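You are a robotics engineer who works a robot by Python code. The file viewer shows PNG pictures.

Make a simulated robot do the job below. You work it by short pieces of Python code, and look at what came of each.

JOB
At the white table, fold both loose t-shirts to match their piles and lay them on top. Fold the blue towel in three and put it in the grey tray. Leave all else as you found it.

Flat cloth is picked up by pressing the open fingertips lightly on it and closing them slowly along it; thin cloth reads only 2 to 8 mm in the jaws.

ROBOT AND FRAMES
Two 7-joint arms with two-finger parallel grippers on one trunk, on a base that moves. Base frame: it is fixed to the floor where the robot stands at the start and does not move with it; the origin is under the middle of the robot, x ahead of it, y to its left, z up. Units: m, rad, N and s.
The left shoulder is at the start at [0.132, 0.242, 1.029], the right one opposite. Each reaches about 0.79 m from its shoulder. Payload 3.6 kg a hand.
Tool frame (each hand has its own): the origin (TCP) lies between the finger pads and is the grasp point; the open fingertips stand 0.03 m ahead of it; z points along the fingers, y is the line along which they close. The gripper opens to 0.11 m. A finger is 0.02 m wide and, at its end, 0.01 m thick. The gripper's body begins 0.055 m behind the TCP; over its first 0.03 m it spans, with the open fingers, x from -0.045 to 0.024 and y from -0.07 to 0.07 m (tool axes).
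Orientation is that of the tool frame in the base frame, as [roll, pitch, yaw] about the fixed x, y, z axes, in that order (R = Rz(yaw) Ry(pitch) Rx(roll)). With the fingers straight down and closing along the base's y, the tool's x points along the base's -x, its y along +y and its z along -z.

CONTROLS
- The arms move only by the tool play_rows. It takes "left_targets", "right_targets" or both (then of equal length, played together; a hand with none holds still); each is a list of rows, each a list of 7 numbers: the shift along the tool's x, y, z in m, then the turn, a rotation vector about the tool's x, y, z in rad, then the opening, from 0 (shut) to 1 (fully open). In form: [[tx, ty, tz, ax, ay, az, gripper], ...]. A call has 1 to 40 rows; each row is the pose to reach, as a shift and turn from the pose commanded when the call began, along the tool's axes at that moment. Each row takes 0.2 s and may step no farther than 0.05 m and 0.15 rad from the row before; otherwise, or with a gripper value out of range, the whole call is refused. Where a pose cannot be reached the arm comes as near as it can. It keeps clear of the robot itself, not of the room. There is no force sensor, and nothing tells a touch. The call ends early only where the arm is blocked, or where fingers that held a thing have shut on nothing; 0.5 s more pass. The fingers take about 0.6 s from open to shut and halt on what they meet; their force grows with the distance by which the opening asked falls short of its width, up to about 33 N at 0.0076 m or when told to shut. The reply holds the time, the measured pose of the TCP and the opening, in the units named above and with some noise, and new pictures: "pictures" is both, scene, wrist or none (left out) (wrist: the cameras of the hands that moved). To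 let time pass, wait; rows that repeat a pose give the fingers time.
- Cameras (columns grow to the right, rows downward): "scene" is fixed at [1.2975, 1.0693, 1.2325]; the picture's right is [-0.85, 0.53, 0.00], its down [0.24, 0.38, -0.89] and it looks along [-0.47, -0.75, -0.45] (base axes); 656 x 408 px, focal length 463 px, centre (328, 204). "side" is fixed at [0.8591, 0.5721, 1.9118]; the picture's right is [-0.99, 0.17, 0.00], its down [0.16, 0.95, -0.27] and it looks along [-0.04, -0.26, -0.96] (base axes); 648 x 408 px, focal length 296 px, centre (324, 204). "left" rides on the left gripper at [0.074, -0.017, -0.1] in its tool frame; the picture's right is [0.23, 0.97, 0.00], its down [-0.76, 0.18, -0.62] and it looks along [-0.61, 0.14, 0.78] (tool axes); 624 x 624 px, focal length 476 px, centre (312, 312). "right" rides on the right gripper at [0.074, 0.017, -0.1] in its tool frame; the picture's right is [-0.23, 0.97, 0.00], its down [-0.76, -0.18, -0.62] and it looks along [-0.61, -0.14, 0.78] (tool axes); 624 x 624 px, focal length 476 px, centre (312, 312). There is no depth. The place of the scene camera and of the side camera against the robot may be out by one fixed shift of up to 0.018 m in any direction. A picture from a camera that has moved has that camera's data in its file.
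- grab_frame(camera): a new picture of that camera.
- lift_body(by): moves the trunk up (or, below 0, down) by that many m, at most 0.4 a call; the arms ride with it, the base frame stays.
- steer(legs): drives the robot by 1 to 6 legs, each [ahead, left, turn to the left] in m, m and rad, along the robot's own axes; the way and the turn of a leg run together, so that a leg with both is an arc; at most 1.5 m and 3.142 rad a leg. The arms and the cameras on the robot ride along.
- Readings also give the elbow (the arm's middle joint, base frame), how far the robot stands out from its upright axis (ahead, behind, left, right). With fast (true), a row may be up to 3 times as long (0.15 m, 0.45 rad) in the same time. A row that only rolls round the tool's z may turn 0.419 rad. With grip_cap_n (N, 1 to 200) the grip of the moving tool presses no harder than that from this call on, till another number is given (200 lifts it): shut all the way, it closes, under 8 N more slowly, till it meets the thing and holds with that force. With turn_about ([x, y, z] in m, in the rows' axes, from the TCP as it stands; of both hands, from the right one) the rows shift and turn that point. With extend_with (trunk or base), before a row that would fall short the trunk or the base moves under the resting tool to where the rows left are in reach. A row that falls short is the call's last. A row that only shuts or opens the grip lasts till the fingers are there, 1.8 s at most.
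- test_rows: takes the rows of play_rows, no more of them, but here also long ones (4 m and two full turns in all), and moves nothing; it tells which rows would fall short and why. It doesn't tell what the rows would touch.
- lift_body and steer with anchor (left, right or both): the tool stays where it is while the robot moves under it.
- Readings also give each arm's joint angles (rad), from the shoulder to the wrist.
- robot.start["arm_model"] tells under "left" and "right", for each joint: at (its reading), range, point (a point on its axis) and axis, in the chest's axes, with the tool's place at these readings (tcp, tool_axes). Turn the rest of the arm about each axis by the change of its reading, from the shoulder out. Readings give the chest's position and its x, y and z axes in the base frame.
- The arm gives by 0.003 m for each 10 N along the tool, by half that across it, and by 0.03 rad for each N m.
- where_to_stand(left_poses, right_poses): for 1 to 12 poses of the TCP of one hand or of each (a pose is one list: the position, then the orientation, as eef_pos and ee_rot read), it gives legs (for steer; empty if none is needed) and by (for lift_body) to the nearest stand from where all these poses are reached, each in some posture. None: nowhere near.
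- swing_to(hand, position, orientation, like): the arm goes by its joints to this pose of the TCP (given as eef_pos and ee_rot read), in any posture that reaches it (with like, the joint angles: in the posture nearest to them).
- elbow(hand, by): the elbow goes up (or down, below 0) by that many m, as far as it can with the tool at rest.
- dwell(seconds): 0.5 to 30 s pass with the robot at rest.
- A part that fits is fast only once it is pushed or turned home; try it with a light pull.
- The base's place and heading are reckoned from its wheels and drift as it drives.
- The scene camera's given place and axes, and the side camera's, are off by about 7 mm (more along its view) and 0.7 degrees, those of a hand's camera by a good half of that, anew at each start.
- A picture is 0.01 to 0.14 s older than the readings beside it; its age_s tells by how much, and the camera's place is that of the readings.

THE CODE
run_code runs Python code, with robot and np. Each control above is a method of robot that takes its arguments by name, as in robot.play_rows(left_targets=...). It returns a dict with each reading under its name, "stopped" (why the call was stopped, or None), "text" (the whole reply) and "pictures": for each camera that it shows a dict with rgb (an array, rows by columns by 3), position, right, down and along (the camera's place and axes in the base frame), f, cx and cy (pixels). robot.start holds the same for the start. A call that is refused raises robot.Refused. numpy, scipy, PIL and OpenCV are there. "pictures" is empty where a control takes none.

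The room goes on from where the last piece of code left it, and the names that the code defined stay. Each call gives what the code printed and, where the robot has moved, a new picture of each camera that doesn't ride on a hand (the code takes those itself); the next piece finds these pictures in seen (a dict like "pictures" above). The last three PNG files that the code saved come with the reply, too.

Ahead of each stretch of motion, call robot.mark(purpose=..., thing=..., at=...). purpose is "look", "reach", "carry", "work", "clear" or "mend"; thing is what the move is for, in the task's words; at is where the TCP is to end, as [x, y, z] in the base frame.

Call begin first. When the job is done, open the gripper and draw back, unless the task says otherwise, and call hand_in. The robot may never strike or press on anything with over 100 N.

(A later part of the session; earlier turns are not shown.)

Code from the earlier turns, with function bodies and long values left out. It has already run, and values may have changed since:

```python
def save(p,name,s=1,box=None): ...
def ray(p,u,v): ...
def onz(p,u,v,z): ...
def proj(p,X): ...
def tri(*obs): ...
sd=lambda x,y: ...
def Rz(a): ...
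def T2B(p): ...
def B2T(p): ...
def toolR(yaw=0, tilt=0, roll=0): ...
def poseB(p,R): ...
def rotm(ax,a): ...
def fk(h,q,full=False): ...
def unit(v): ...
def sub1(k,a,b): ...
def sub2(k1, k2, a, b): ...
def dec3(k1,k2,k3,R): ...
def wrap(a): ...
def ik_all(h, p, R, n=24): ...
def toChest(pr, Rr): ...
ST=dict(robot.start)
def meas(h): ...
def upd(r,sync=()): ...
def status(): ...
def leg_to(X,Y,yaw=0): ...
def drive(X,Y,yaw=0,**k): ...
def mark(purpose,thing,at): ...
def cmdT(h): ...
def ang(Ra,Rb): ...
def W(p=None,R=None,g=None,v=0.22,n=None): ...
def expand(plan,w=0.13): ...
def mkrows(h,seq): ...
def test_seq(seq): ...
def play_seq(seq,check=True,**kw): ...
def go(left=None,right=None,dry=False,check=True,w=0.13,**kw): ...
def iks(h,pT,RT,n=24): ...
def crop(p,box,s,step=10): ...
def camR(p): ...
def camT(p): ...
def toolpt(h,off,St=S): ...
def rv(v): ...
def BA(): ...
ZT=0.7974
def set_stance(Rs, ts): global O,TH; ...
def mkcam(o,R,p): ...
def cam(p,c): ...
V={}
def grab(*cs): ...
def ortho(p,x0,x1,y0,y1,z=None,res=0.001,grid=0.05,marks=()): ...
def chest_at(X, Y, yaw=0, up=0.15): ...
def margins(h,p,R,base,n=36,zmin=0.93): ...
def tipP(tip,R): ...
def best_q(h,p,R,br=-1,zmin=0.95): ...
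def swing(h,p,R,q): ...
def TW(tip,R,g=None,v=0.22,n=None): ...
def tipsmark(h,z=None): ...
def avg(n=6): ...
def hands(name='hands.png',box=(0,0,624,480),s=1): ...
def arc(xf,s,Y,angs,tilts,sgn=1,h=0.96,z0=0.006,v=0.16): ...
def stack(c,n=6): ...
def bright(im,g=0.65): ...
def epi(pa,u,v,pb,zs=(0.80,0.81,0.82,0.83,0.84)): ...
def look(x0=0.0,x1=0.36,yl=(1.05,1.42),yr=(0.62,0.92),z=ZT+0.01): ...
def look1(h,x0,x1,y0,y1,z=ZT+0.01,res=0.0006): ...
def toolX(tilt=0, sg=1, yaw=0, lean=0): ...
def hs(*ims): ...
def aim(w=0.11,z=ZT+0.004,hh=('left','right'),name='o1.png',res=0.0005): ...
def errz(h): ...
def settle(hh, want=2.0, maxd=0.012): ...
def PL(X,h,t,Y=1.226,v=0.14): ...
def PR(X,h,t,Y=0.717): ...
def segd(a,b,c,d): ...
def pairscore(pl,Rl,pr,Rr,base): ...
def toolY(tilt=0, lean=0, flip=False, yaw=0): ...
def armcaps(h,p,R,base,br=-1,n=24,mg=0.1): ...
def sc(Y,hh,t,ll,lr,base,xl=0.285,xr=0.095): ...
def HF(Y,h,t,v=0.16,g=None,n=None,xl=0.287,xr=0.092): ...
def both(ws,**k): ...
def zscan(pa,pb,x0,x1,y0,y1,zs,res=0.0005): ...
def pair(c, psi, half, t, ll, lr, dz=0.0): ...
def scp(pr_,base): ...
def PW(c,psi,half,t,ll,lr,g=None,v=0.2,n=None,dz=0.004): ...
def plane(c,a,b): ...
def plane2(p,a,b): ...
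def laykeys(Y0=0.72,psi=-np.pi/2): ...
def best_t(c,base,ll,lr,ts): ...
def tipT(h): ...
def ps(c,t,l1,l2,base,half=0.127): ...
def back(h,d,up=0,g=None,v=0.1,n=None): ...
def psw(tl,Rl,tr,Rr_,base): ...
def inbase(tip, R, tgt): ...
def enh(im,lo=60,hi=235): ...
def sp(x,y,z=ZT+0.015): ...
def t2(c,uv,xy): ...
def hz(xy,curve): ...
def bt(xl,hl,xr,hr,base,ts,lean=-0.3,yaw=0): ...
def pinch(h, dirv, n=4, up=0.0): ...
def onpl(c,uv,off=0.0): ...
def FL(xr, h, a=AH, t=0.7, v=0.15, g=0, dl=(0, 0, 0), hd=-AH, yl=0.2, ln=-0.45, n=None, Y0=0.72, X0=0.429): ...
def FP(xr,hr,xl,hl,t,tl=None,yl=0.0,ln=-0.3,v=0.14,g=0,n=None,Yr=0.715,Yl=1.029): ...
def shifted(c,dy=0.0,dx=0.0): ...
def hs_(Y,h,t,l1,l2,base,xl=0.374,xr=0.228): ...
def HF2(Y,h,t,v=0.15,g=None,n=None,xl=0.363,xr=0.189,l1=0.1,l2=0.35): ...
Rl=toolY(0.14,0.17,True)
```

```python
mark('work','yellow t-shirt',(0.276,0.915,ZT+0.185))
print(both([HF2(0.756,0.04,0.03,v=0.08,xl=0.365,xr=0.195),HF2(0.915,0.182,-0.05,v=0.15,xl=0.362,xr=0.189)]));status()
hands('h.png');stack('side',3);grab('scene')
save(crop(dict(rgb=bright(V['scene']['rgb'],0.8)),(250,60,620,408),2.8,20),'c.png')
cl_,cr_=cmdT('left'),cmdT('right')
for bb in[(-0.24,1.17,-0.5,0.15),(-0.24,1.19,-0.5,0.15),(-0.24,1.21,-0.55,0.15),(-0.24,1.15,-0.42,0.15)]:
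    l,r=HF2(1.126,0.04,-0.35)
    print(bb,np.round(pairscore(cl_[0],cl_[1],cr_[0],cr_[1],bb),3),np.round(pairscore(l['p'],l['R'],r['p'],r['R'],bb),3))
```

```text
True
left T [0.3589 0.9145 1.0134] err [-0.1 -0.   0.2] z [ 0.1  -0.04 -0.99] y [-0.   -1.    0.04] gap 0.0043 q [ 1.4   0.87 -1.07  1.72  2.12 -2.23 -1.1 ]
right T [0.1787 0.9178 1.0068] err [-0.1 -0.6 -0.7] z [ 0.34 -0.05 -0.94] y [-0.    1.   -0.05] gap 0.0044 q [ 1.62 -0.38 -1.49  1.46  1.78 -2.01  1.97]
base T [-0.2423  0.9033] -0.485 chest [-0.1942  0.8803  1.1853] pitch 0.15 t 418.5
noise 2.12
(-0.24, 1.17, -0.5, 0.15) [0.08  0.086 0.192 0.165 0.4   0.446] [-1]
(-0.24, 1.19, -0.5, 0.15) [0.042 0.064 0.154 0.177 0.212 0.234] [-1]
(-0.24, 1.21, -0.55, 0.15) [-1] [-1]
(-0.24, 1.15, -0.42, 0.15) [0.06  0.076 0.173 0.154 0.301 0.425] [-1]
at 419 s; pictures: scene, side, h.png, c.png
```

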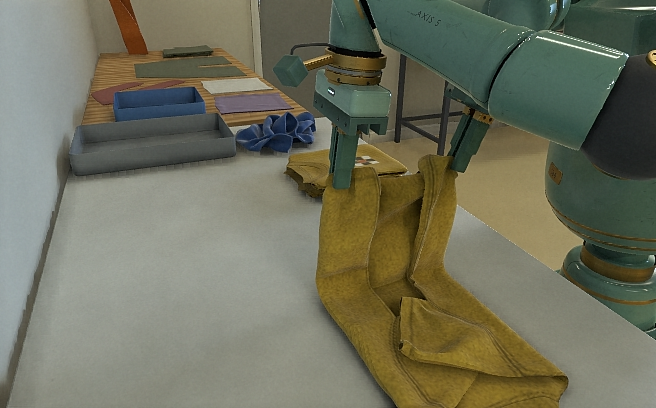

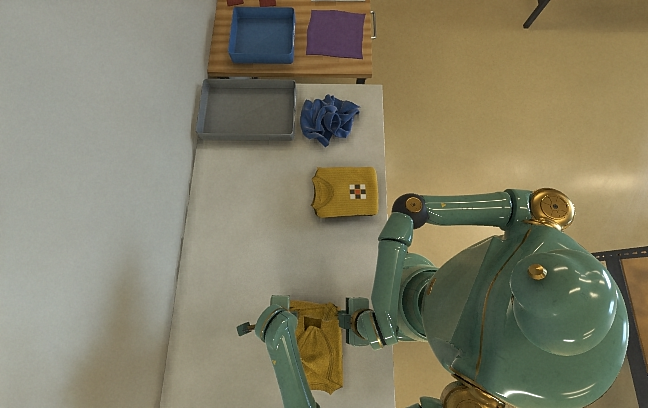

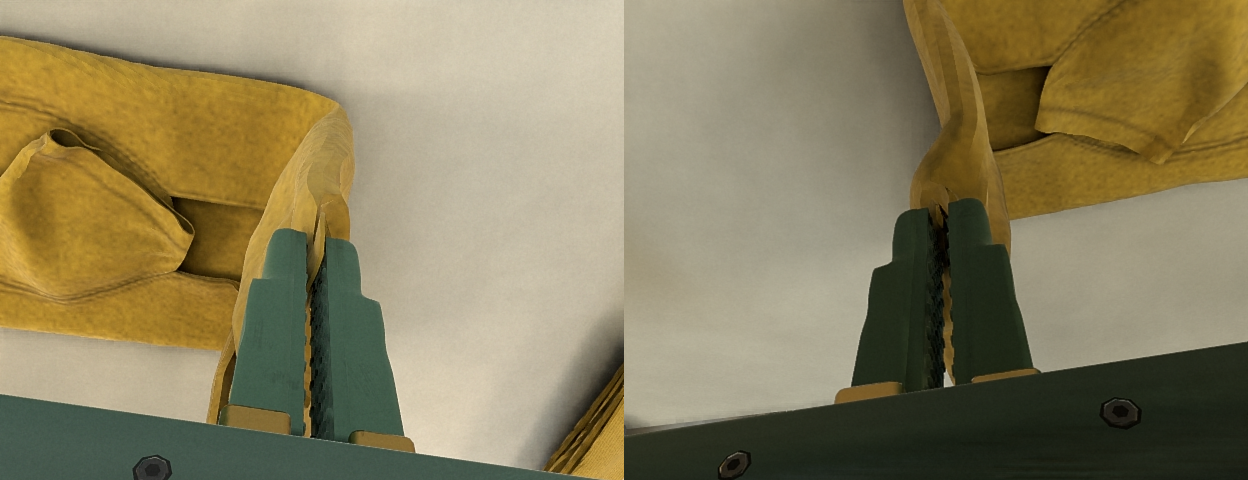

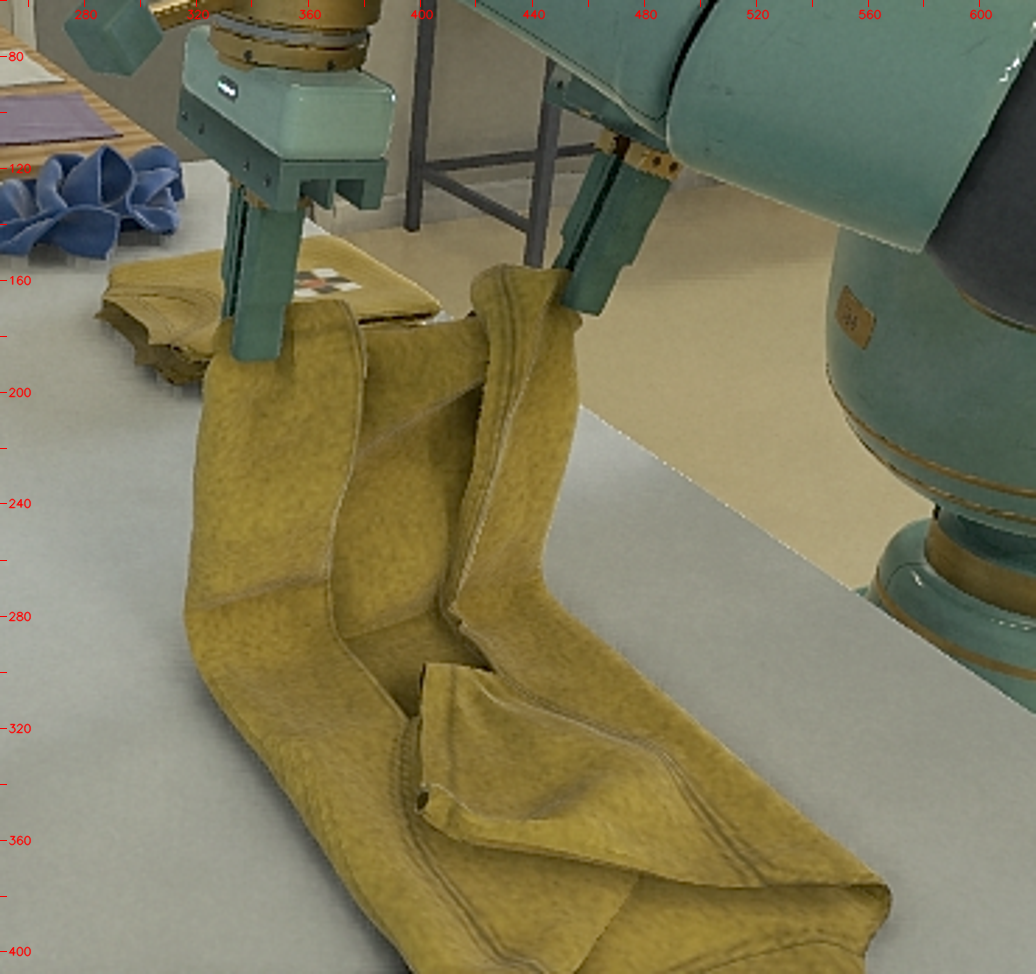

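```python
mark('work','yellow t-shirt',(0.276,1.113,ZT+0.04))
r=drive(-0.24,1.185,-0.5,anchor='both');print(r['stopped']);print(tipT('left'),tipT('right'))
ws=[HF2(0.96,0.178,-0.15,xl=0.362,xr=0.189),HF2(1.11,0.045,-0.42,v=0.14,xl=0.361,xr=0.188)]
print(both(ws));status()
hands('h.png');stack('side',4);grab('scene')
save(ortho(dict(V['side'],rgb=bright(V['side']['rgb'])),0.08,0.48,0.8,1.22,ZT+0.015,0.0005),'s.png')
save(crop(dict(rgb=bright(V['scene']['rgb'],0.8)),(250,200,620,408),3,20),'c.png')
```

```text
None
[0.3671 0.9148 0.9833] [0.1942 0.9183 0.9788]
True
left T [0.3588 1.1205 0.8738] err [0.8 0.2 0.1] z [ 0.1  -0.4  -0.91] y [ 0.   -0.91  0.4 ] gap 0.0042 q [ 0.94  0.76 -0.88  1.66  1.56 -1.51 -1.52]
right T [0.1782 1.1231 0.868 ] err [ 0.4 -0.4 -0.1] z [ 0.34 -0.38 -0.86] y [-0.    0.91 -0.41] gap 0.0043 q [ 1.4  -0.35 -1.8   1.4   1.56 -2.12  1.97]
base T [-0.2331  1.1874] -0.502 chest [-0.1872  1.1611  1.1849] pitch 0.15 t 427.8
noise 2.12
at 428 s; pictures: scene, side, h.png, s.png, c.png
```

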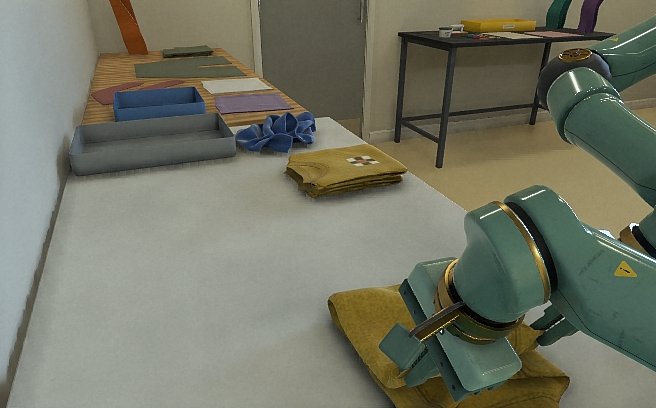

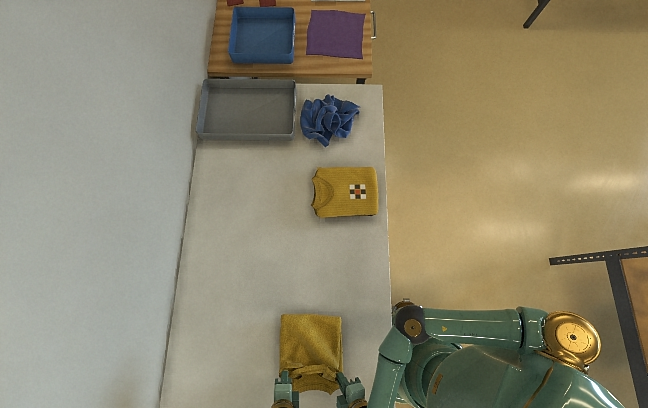

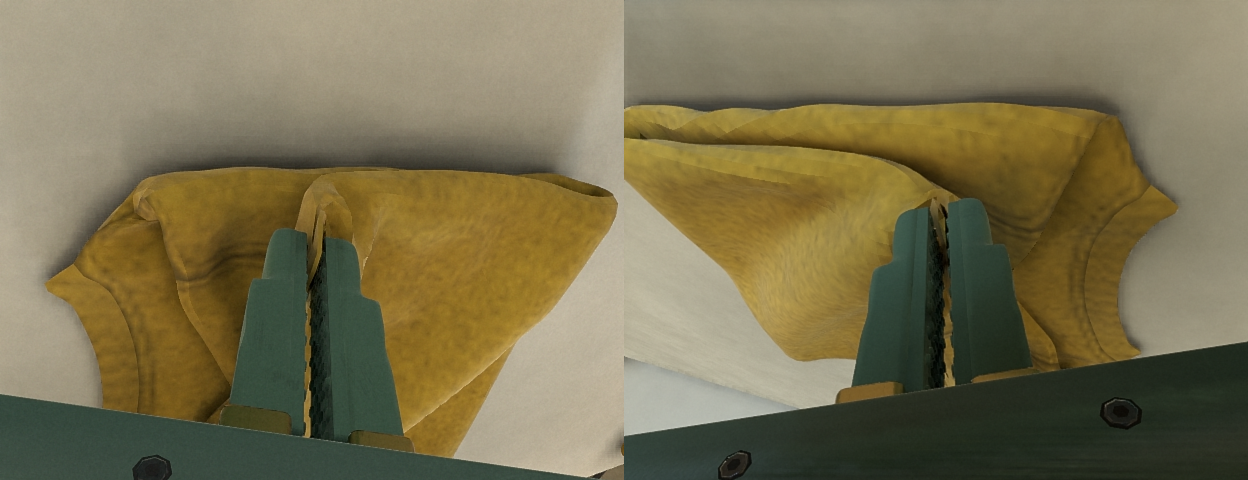

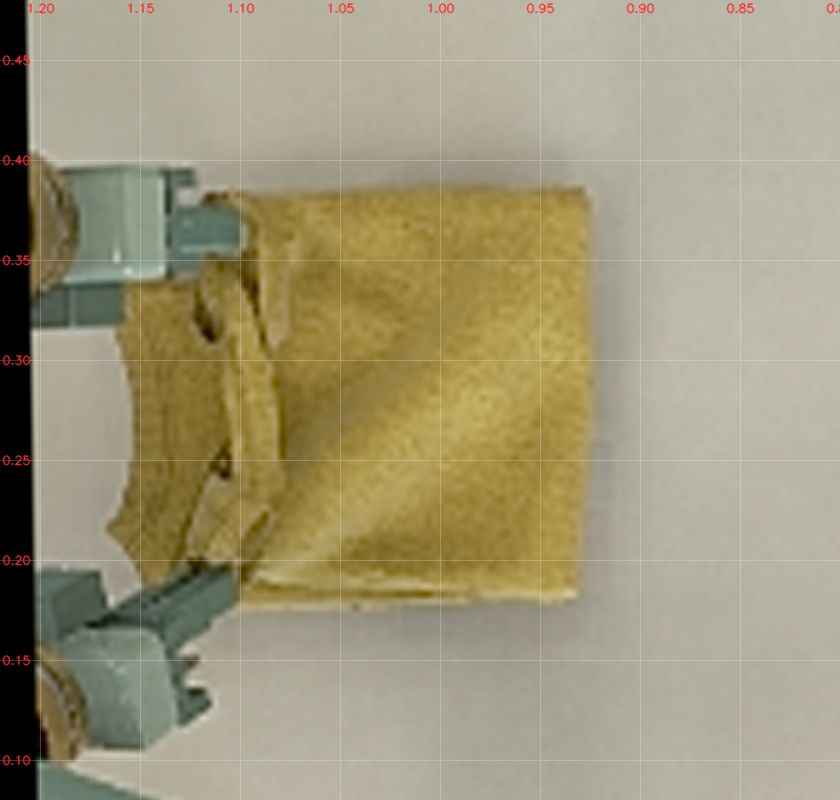

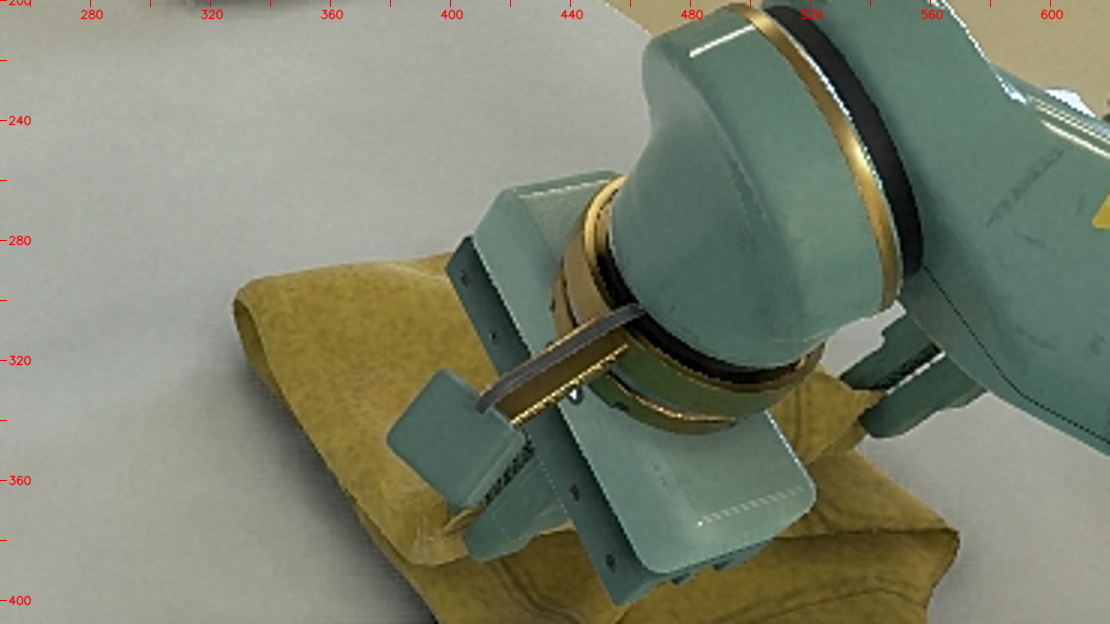

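```python
kw=dict(xl=0.358,xr=0.188)
ws=[HF2(1.106,0.028,-0.42,v=0.08,**kw),HF2(1.104,0.029,-0.3,g=0.2,n=2,**kw),HF2(1.106,0.023,-0.08,g=0.22,n=2,**kw),HF2(1.146,0.021,-0.05,v=0.06,g=0.22,**kw),HF2(1.15,0.075,-0.05,v=0.15,g=0.25,xl=0.372,xr=0.178)]
mark('clear','yellow t-shirt',(0.275,1.15,ZT+0.075))
print(both(ws));status()
hands('h.png');stack('side',4);grab('scene')
save(ortho(dict(V['side'],rgb=bright(V['side']['rgb'])),0.08,0.48,0.8,1.22,ZT+0.015,0.0005),'s.png')
save(crop(dict(rgb=bright(V['scene']['rgb'],0.8)),(250,200,620,408),3,20),'c.png')
```

```text
True
left T [0.3692 1.15   0.9061] err [ 0.3  0.5 -0.1] z [ 0.11 -0.05 -0.99] y [ 0.   -1.    0.05] gap 0.0274 q [ 1.19  0.72 -1.06  1.6   1.75 -1.99 -1.24]
right T [0.1683 1.1537 0.9006] err [0.6 0.2 0.1] z [ 0.35 -0.05 -0.94] y [ 0.    1.   -0.05] gap 0.0286 q [ 1.37 -0.22 -1.63  1.61  1.49 -1.9   1.93]
base T [-0.2331  1.1874] -0.5 chest [-0.1871  1.1612  1.1848] pitch 0.15 t 431.0
noise 2.12
at 431 s; pictures: scene, side, h.png, s.png, c.png
```

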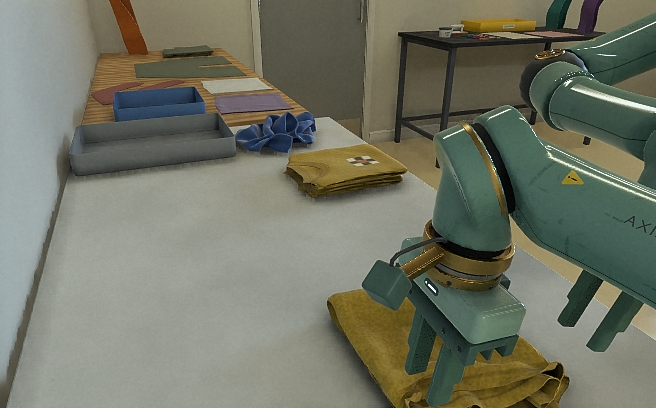

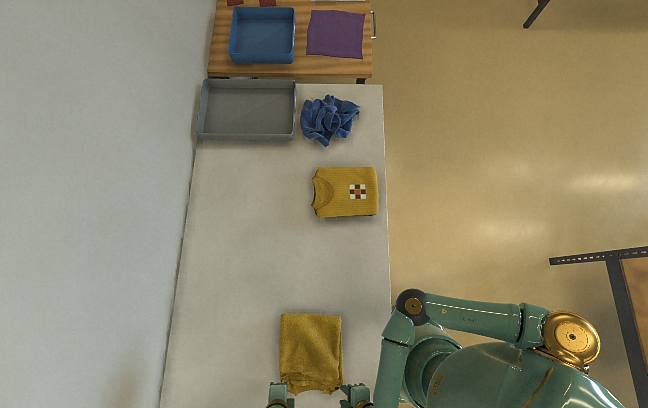

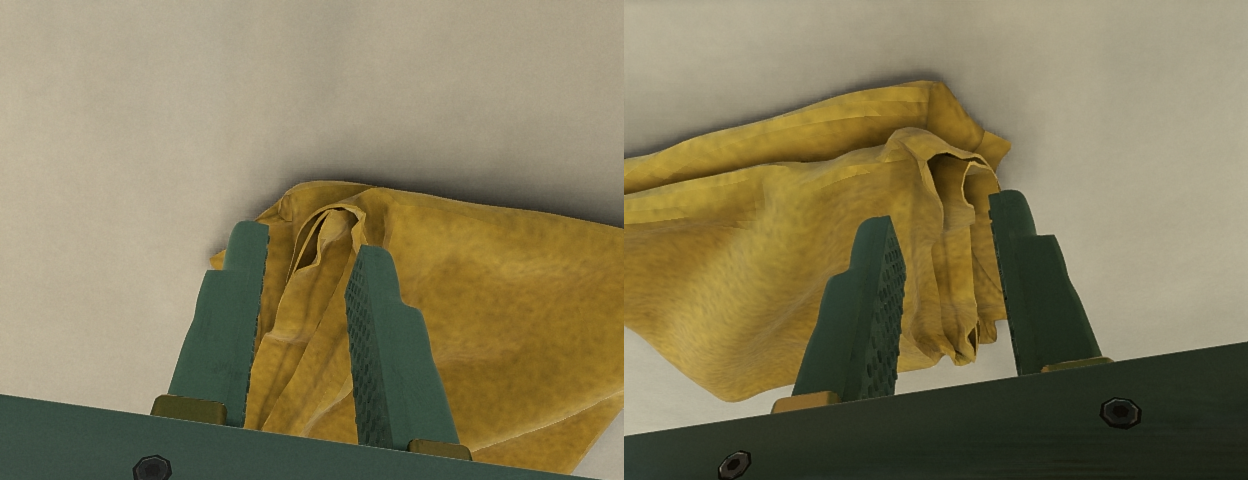

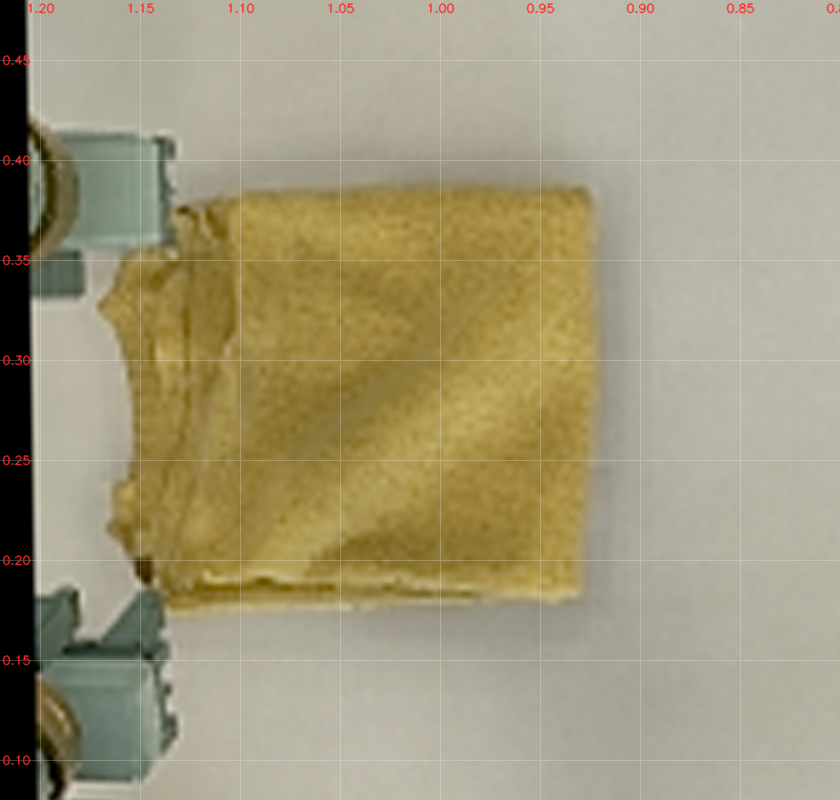

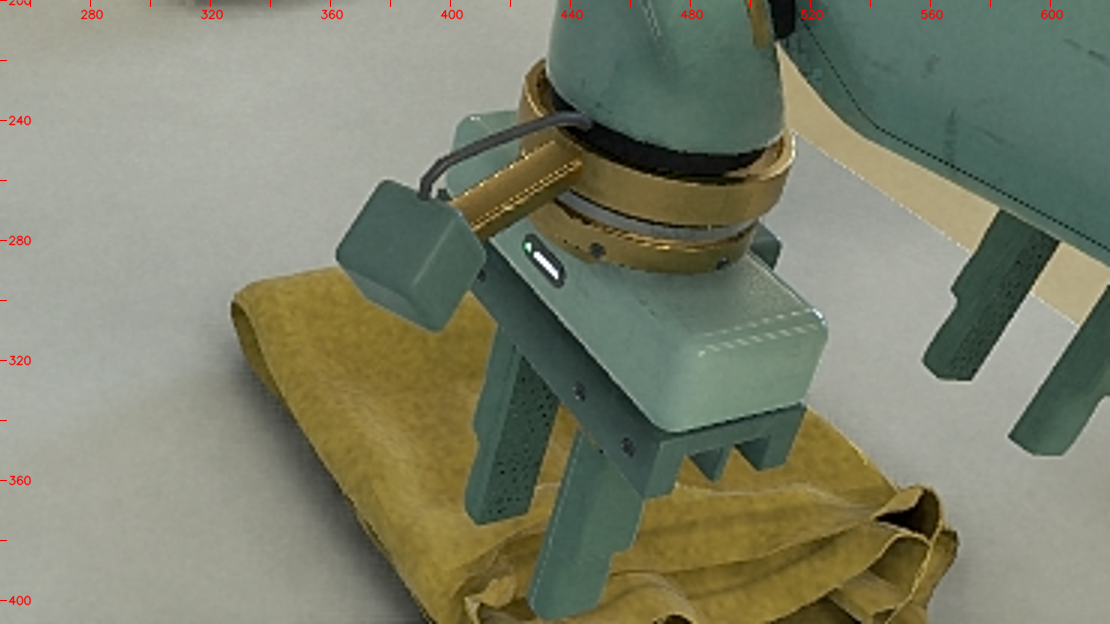

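```python
for ll_,lr_ in[(0.0,0.22),(-0.1,0.35)]:
  for yaw in(-0.4,-0.55):
    print(ll_,lr_,yaw,[(Yb,round(float(scp(pair((0.278,0.952,ZT+0.02),-np.pi/2,0.08,-0.75,ll_,lr_),(-0.24,Yb,yaw,0.15))),3),round(float(scp(pair((0.278,0.912,ZT+0.05),-np.pi/2,0.08,-0.75,ll_,lr_),(-0.24,Yb,yaw,0.15))),3),round(float(scp(pair((0.278,1.04,ZT+0.29),-np.pi/2,0.08,-0.5,ll_,lr_),(-0.24,Yb,yaw,0.15))),3)) for Yb in(0.82,0.86,0.9,0.94,0.98)])
```

```text
0.0 0.22 -0.4 [(0.82, 0.035, 0.061, -1.0), (0.86, 0.059, 0.069, -1.0), (0.9, 0.069, 0.064, -1.0), (0.94, 0.059, -1.0, 0.032), (0.98, -1.0, -1.0, 0.021)]
0.0 0.22 -0.55 [(0.82, -1.0, 0.024, -1.0), (0.86, 0.022, 0.046, -1.0), (0.9, 0.044, 0.067, -1.0), (0.94, 0.064, 0.074, -1.0), (0.98, 0.072, 0.06, 0.02)]
-0.1 0.35 -0.4 [(0.82, 0.041, 0.066, -1.0), (0.86, 0.065, 0.078, -1.0), (0.9, 0.078, 0.072, -1.0), (0.94, 0.071, 0.064, 0.037), (0.98, 0.056, -1.0, 0.048)]
-0.1 0.35 -0.55 [(0.82, -1.0, 0.033, -1.0), (0.86, 0.031, 0.055, -1.0), (0.9, 0.053, 0.076, -1.0), (0.94, 0.074, 0.081, -1.0), (0.98, 0.08, 0.074, 0.027)]
at 431 s; pictures: none, as the robot has not moved
```

```python
tg=(-0.24,0.94,-0.46);ll_,lr_=-0.08,0.33
pp=pair((0.277,0.895,ZT+0.085),-np.pi/2,0.08,-0.75,ll_,lr_,0.004)
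a=inbase(pp[0],pp[1],tg);b=inbase(pp[2],pp[3],tg);print(a[0],b[0])
mark('reach','yellow t-shirt',(0.277,0.895,ZT+0.085))
if go(left=[TW(a[0],a[1],0.42)],right=[TW(b[0],b[1],0.42)]):
    r=drive(*tg);print(r['stopped'])
status()
stack('left',3);stack('right',3);stack('side',4);stack('scene',3)
save(np.concatenate([bright(V['left']['rgb'][:470]),bright(V['right']['rgb'][:470])],1),'h.png')
a=ortho(dict(V['left'],rgb=bright(V['left']['rgb'])),0.15,0.42,0.88,1.1,ZT+0.018,0.0004,0.02)
b=ortho(dict(V['right'],rgb=bright(V['right']['rgb'])),0.15,0.42,0.88,1.1,ZT+0.018,0.0004,0.02)
save(np.concatenate([a,b],1),'o.png')
save(crop(dict(rgb=bright(V['scene']['rgb'],0.8)),(250,200,620,408),3,20),'c.png')
```

```text
[0.3616 1.1183 0.8864] [0.2018 1.1248 0.8824]
None
left T [0.352  0.8749 0.9083] err [0. 0. 0.] z [ 0.08  0.68 -0.73] y [ 0.   -0.73 -0.68] gap 0.0463 q [ 1.54  0.11 -1.75  0.83  2.27 -2.6  -0.94]
right T [0.1845 0.8755 0.9027] err [0. 0. 0.] z [ 0.32  0.64 -0.69] y [0.   0.73 0.68] gap 0.0466 q [ 1.04  0.2  -1.26  1.71  1.44 -1.16  1.29]
base T [-0.2434  0.9381] -0.463 chest [-0.196   0.9147  1.1852] pitch 0.15 t 435.9
noise 3.39
noise 3.0
noise 2.12
noise 1.91
at 436 s; pictures: scene, side, h.png, o.png, c.png
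```

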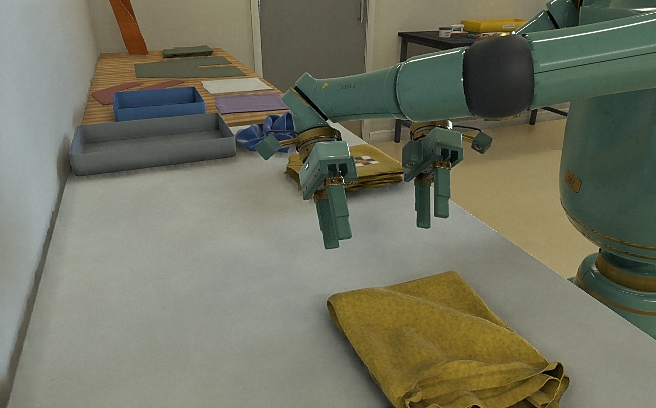

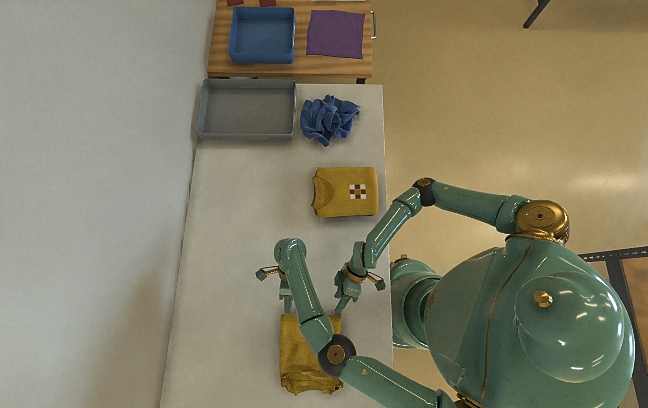

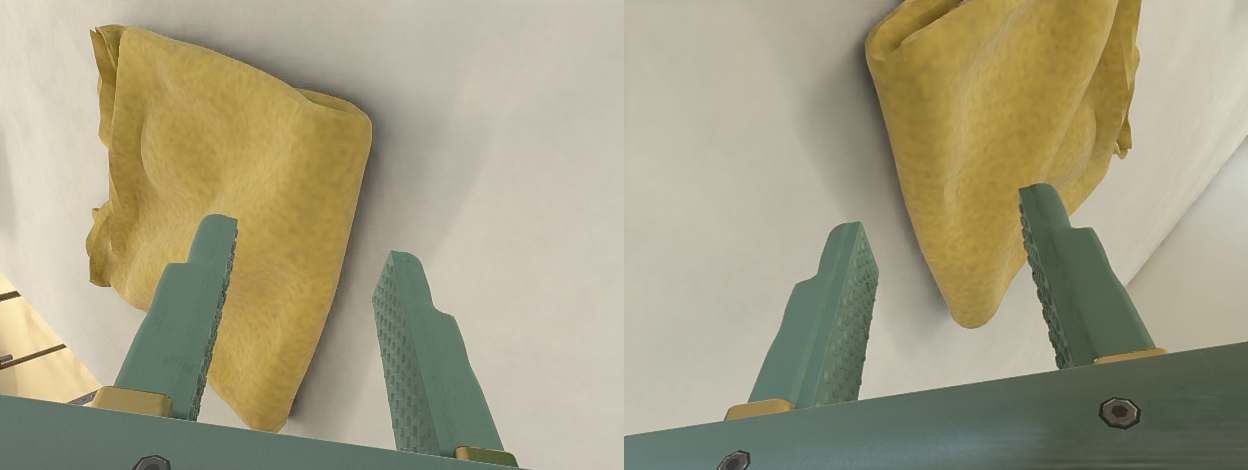

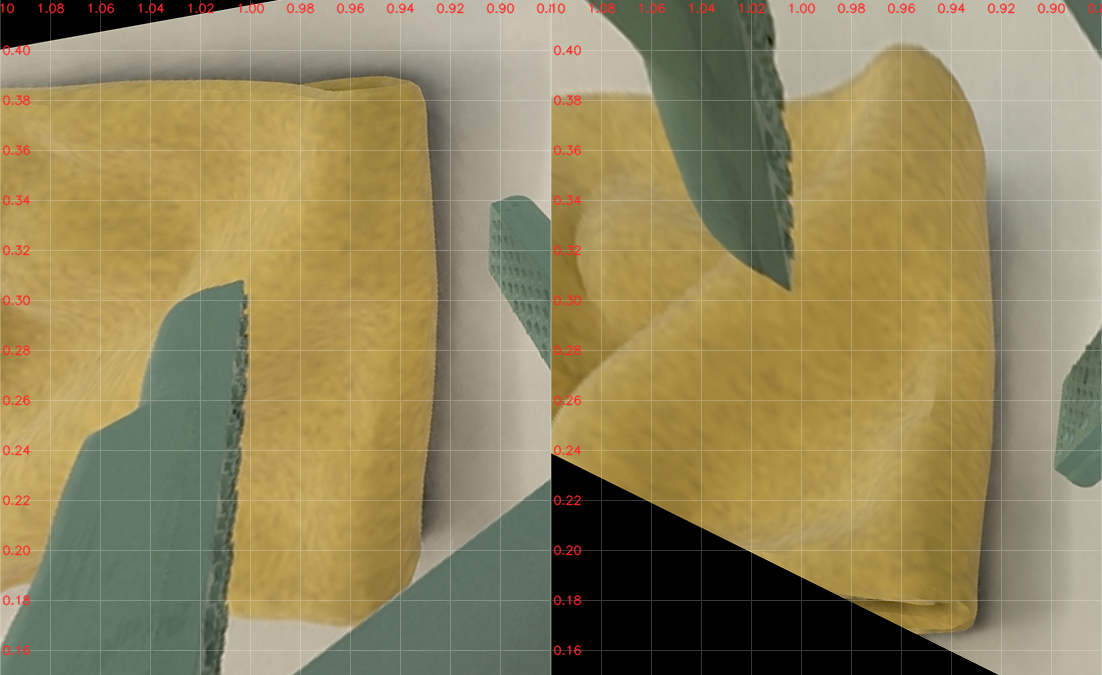

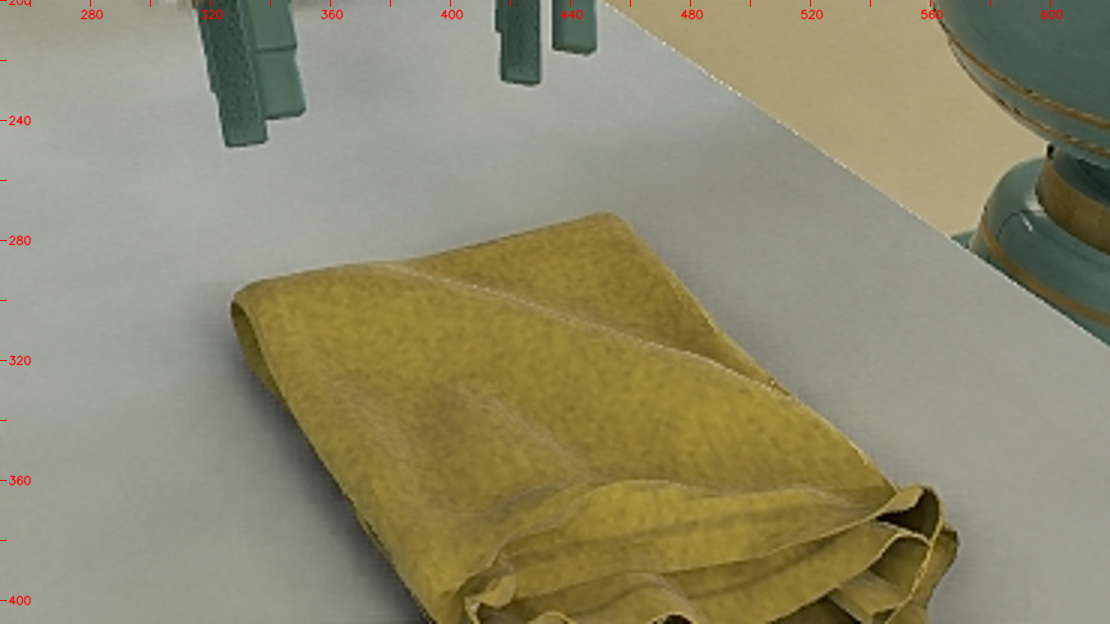

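```python
def GP(Y,h,g,v=0.1,n=None,t=-0.75): return PW((0.2795,Y,ZT+h),-np.pi/2,0.082,t,ll_,lr_,g,v,n,dz=0.002)
mark('reach','yellow t-shirt',(0.28,0.948,ZT+0.012))
print(both([GP(0.918,0.04,0.39,0.14),GP(0.932,0.0225,0.39,0.08),GP(0.947,0.0225,0.39,0.06)]));status()
hands('h0.png')
print(both([GP(0.950,0.016,0.2,n=2),GP(0.951,0.0115,0.0,n=2),GP(0.951,0.014,0.0,n=2)]));print(ST['left_finger_gap'],ST['right_finger_gap'])
hands('h.png')
```

```text
True
left T [0.358  0.925  0.8448] err [-1.4 -1.4  1. ] z [ 0.08  0.68 -0.73] y [ 0.   -0.74 -0.68] gap 0.0433 q [ 1.44  0.23 -1.76  0.92  2.04 -2.37 -1.09]
right T [0.1873 0.9269 0.8406] err [-0.6 -0.6 -0.1] z [ 0.32  0.64 -0.7 ] y [0.   0.73 0.68] gap 0.0434 q [ 0.93  0.06 -1.32  1.52  1.28 -1.05  1.2 ]
base T [-0.2435  0.9383] -0.463 chest [-0.1965  0.9148  1.1854] pitch 0.15 t 437.6
True
0.0088 0.0072
at 439 s; pictures: scene, side, h0.png, h.png
```

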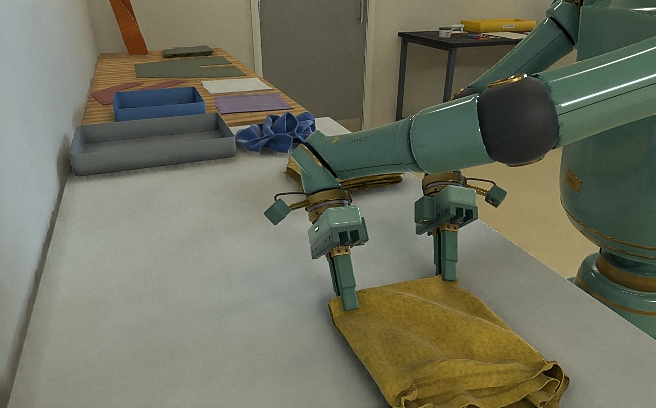

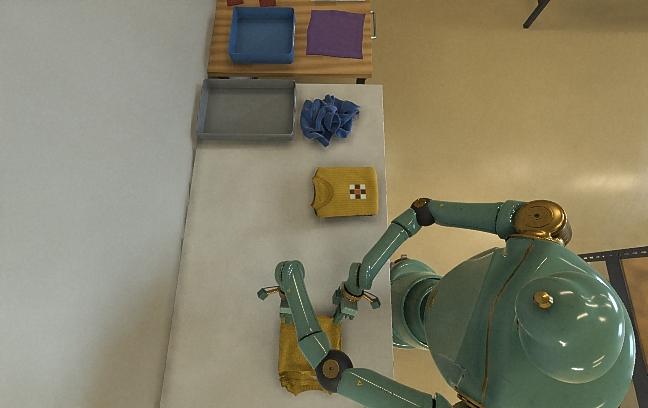

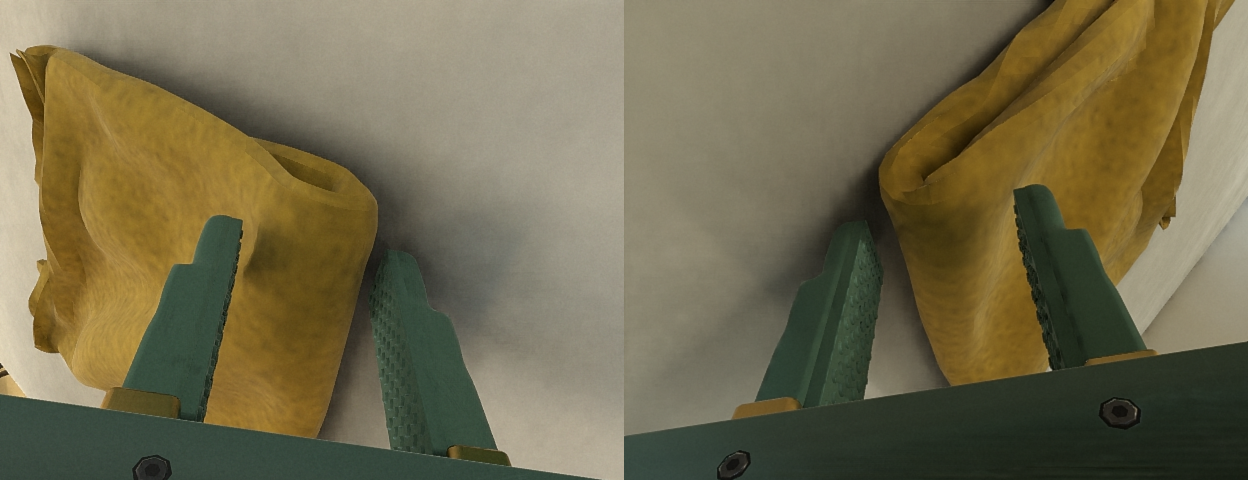

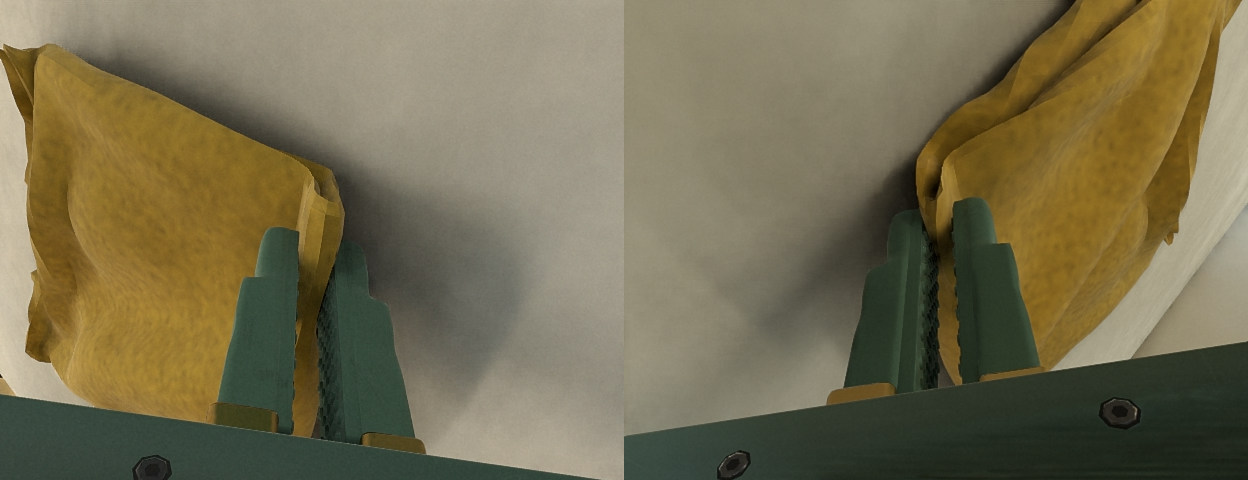

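```python
def CP(c,psi,t,v=0.18,g=None,n=None,half=0.081): return PW(c,psi,half,t,ll_,lr_,g,v,n,dz=0.002)
bb=(-0.2435,0.9383,-0.463,0.15);tg=(-0.36,0.493,0.0)
cfin=inbase([0.275,0.493,ZT+0.32],np.eye(3),tg)[0];print(cfin)
ws=[CP((0.28,0.99,ZT+0.13),-np.pi/2,-0.6,0.15),CP((0.28,1.0,ZT+0.27),-np.pi/2+0.1,-0.35,0.15),CP((0.285,0.88,ZT+0.32),-1.0,0.1),CP(cfin,-0.463,0.7)]
seq=expand({'left':[w[0] for w in ws],'right':[w[1] for w in ws]})
for i in range(0,len(seq['left']),3):
    p,q=seq['left'][i],seq['right'][i];print(i,np.round(pairscore(p[0],p[1],q[0],q[1],bb),3),np.linalg.norm(p[0]+0.03*p[1][:,2]-q[0]-0.03*q[1][:,2]).round(4))
both(ws,dry=True)
```

```text
[0.3246 0.6546 1.1174]
0 [0.082 0.082 0.234 0.129 0.556 0.416] 0.1636
3 [0.068 0.081 0.271 0.114 0.446 0.341] 0.1624
6 [0.05  0.081 0.292 0.111 0.419 0.252] 0.1618
9 [0.034 0.079 0.308 0.113 0.243 0.169] 0.162
12 [0.065 0.082 0.303 0.119 0.326 0.327] 0.1575
15 [0.084 0.084 0.287 0.1   0.512 0.426] 0.1594
18 [0.08  0.08  0.259 0.154 0.657 0.519] 0.1559
21 [0.084 0.084 0.235 0.218 0.582 0.48 ] 0.1594
23 rows; every row is in reach
at 439 s; pictures: scene, side
```

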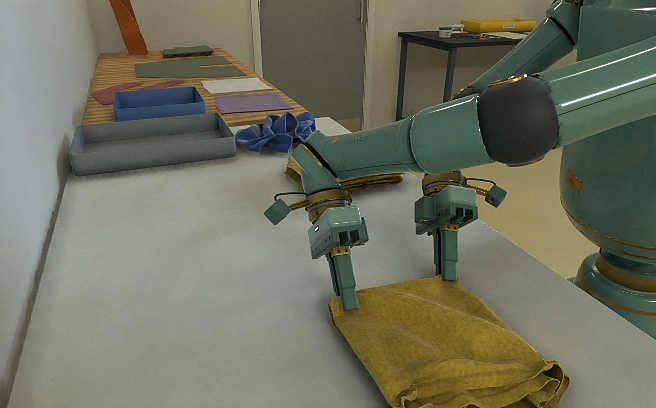

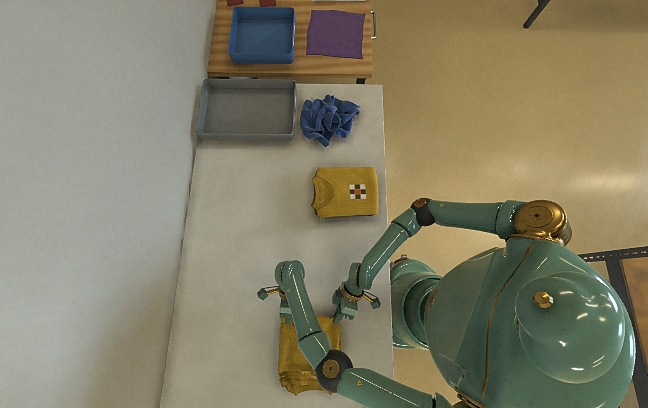

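```python
mark('carry','yellow t-shirt',(0.275,0.493,ZT+0.32))
ok=both(ws);print(ok,ST['left_finger_gap'],ST['right_finger_gap'])
if ok:
    r=drive(*tg);print(r['stopped'])
status();print(tipT('left'),tipT('right'))
hands('h.png',box=(0,0,624,624));stack('side',4);stack('scene',4)
save(crop(dict(rgb=bright(V['scene']['rgb'],0.8)),(240,0,460,220),4.5,20),'c.png')
save(crop(dict(rgb=bright(V['side']['rgb'],0.8)),(260,110,420,250),6,20),'s.png')
```

```text
True 0.0077 0.0062
None
left T [0.2653 0.5904 1.1419] err [0. 0. 0.] z [ 0.64  0.08 -0.76] y [0.77 0.   0.64] gap 0.0077 q [ 2.04  0.34 -1.68  1.54  1.7  -1.69  0.21]
right T [0.2679 0.4222 1.1387] err [0. 0. 0.] z [ 0.61  0.33 -0.73] y [-0.77 -0.01 -0.64] gap 0.0061 q [ 1.36  0.36 -0.72  1.67  1.48 -1.95 -0.17]
base T [-0.3497  0.507 ] 0.012 chest [-0.2969  0.5097  1.1857] pitch 0.15 t 448.4
[0.2845 0.5929 1.119 ] [0.2861 0.432  1.1169]
noise 2.12
noise 1.91
at 449 s; pictures: scene, side, h.png, c.png, s.png
```

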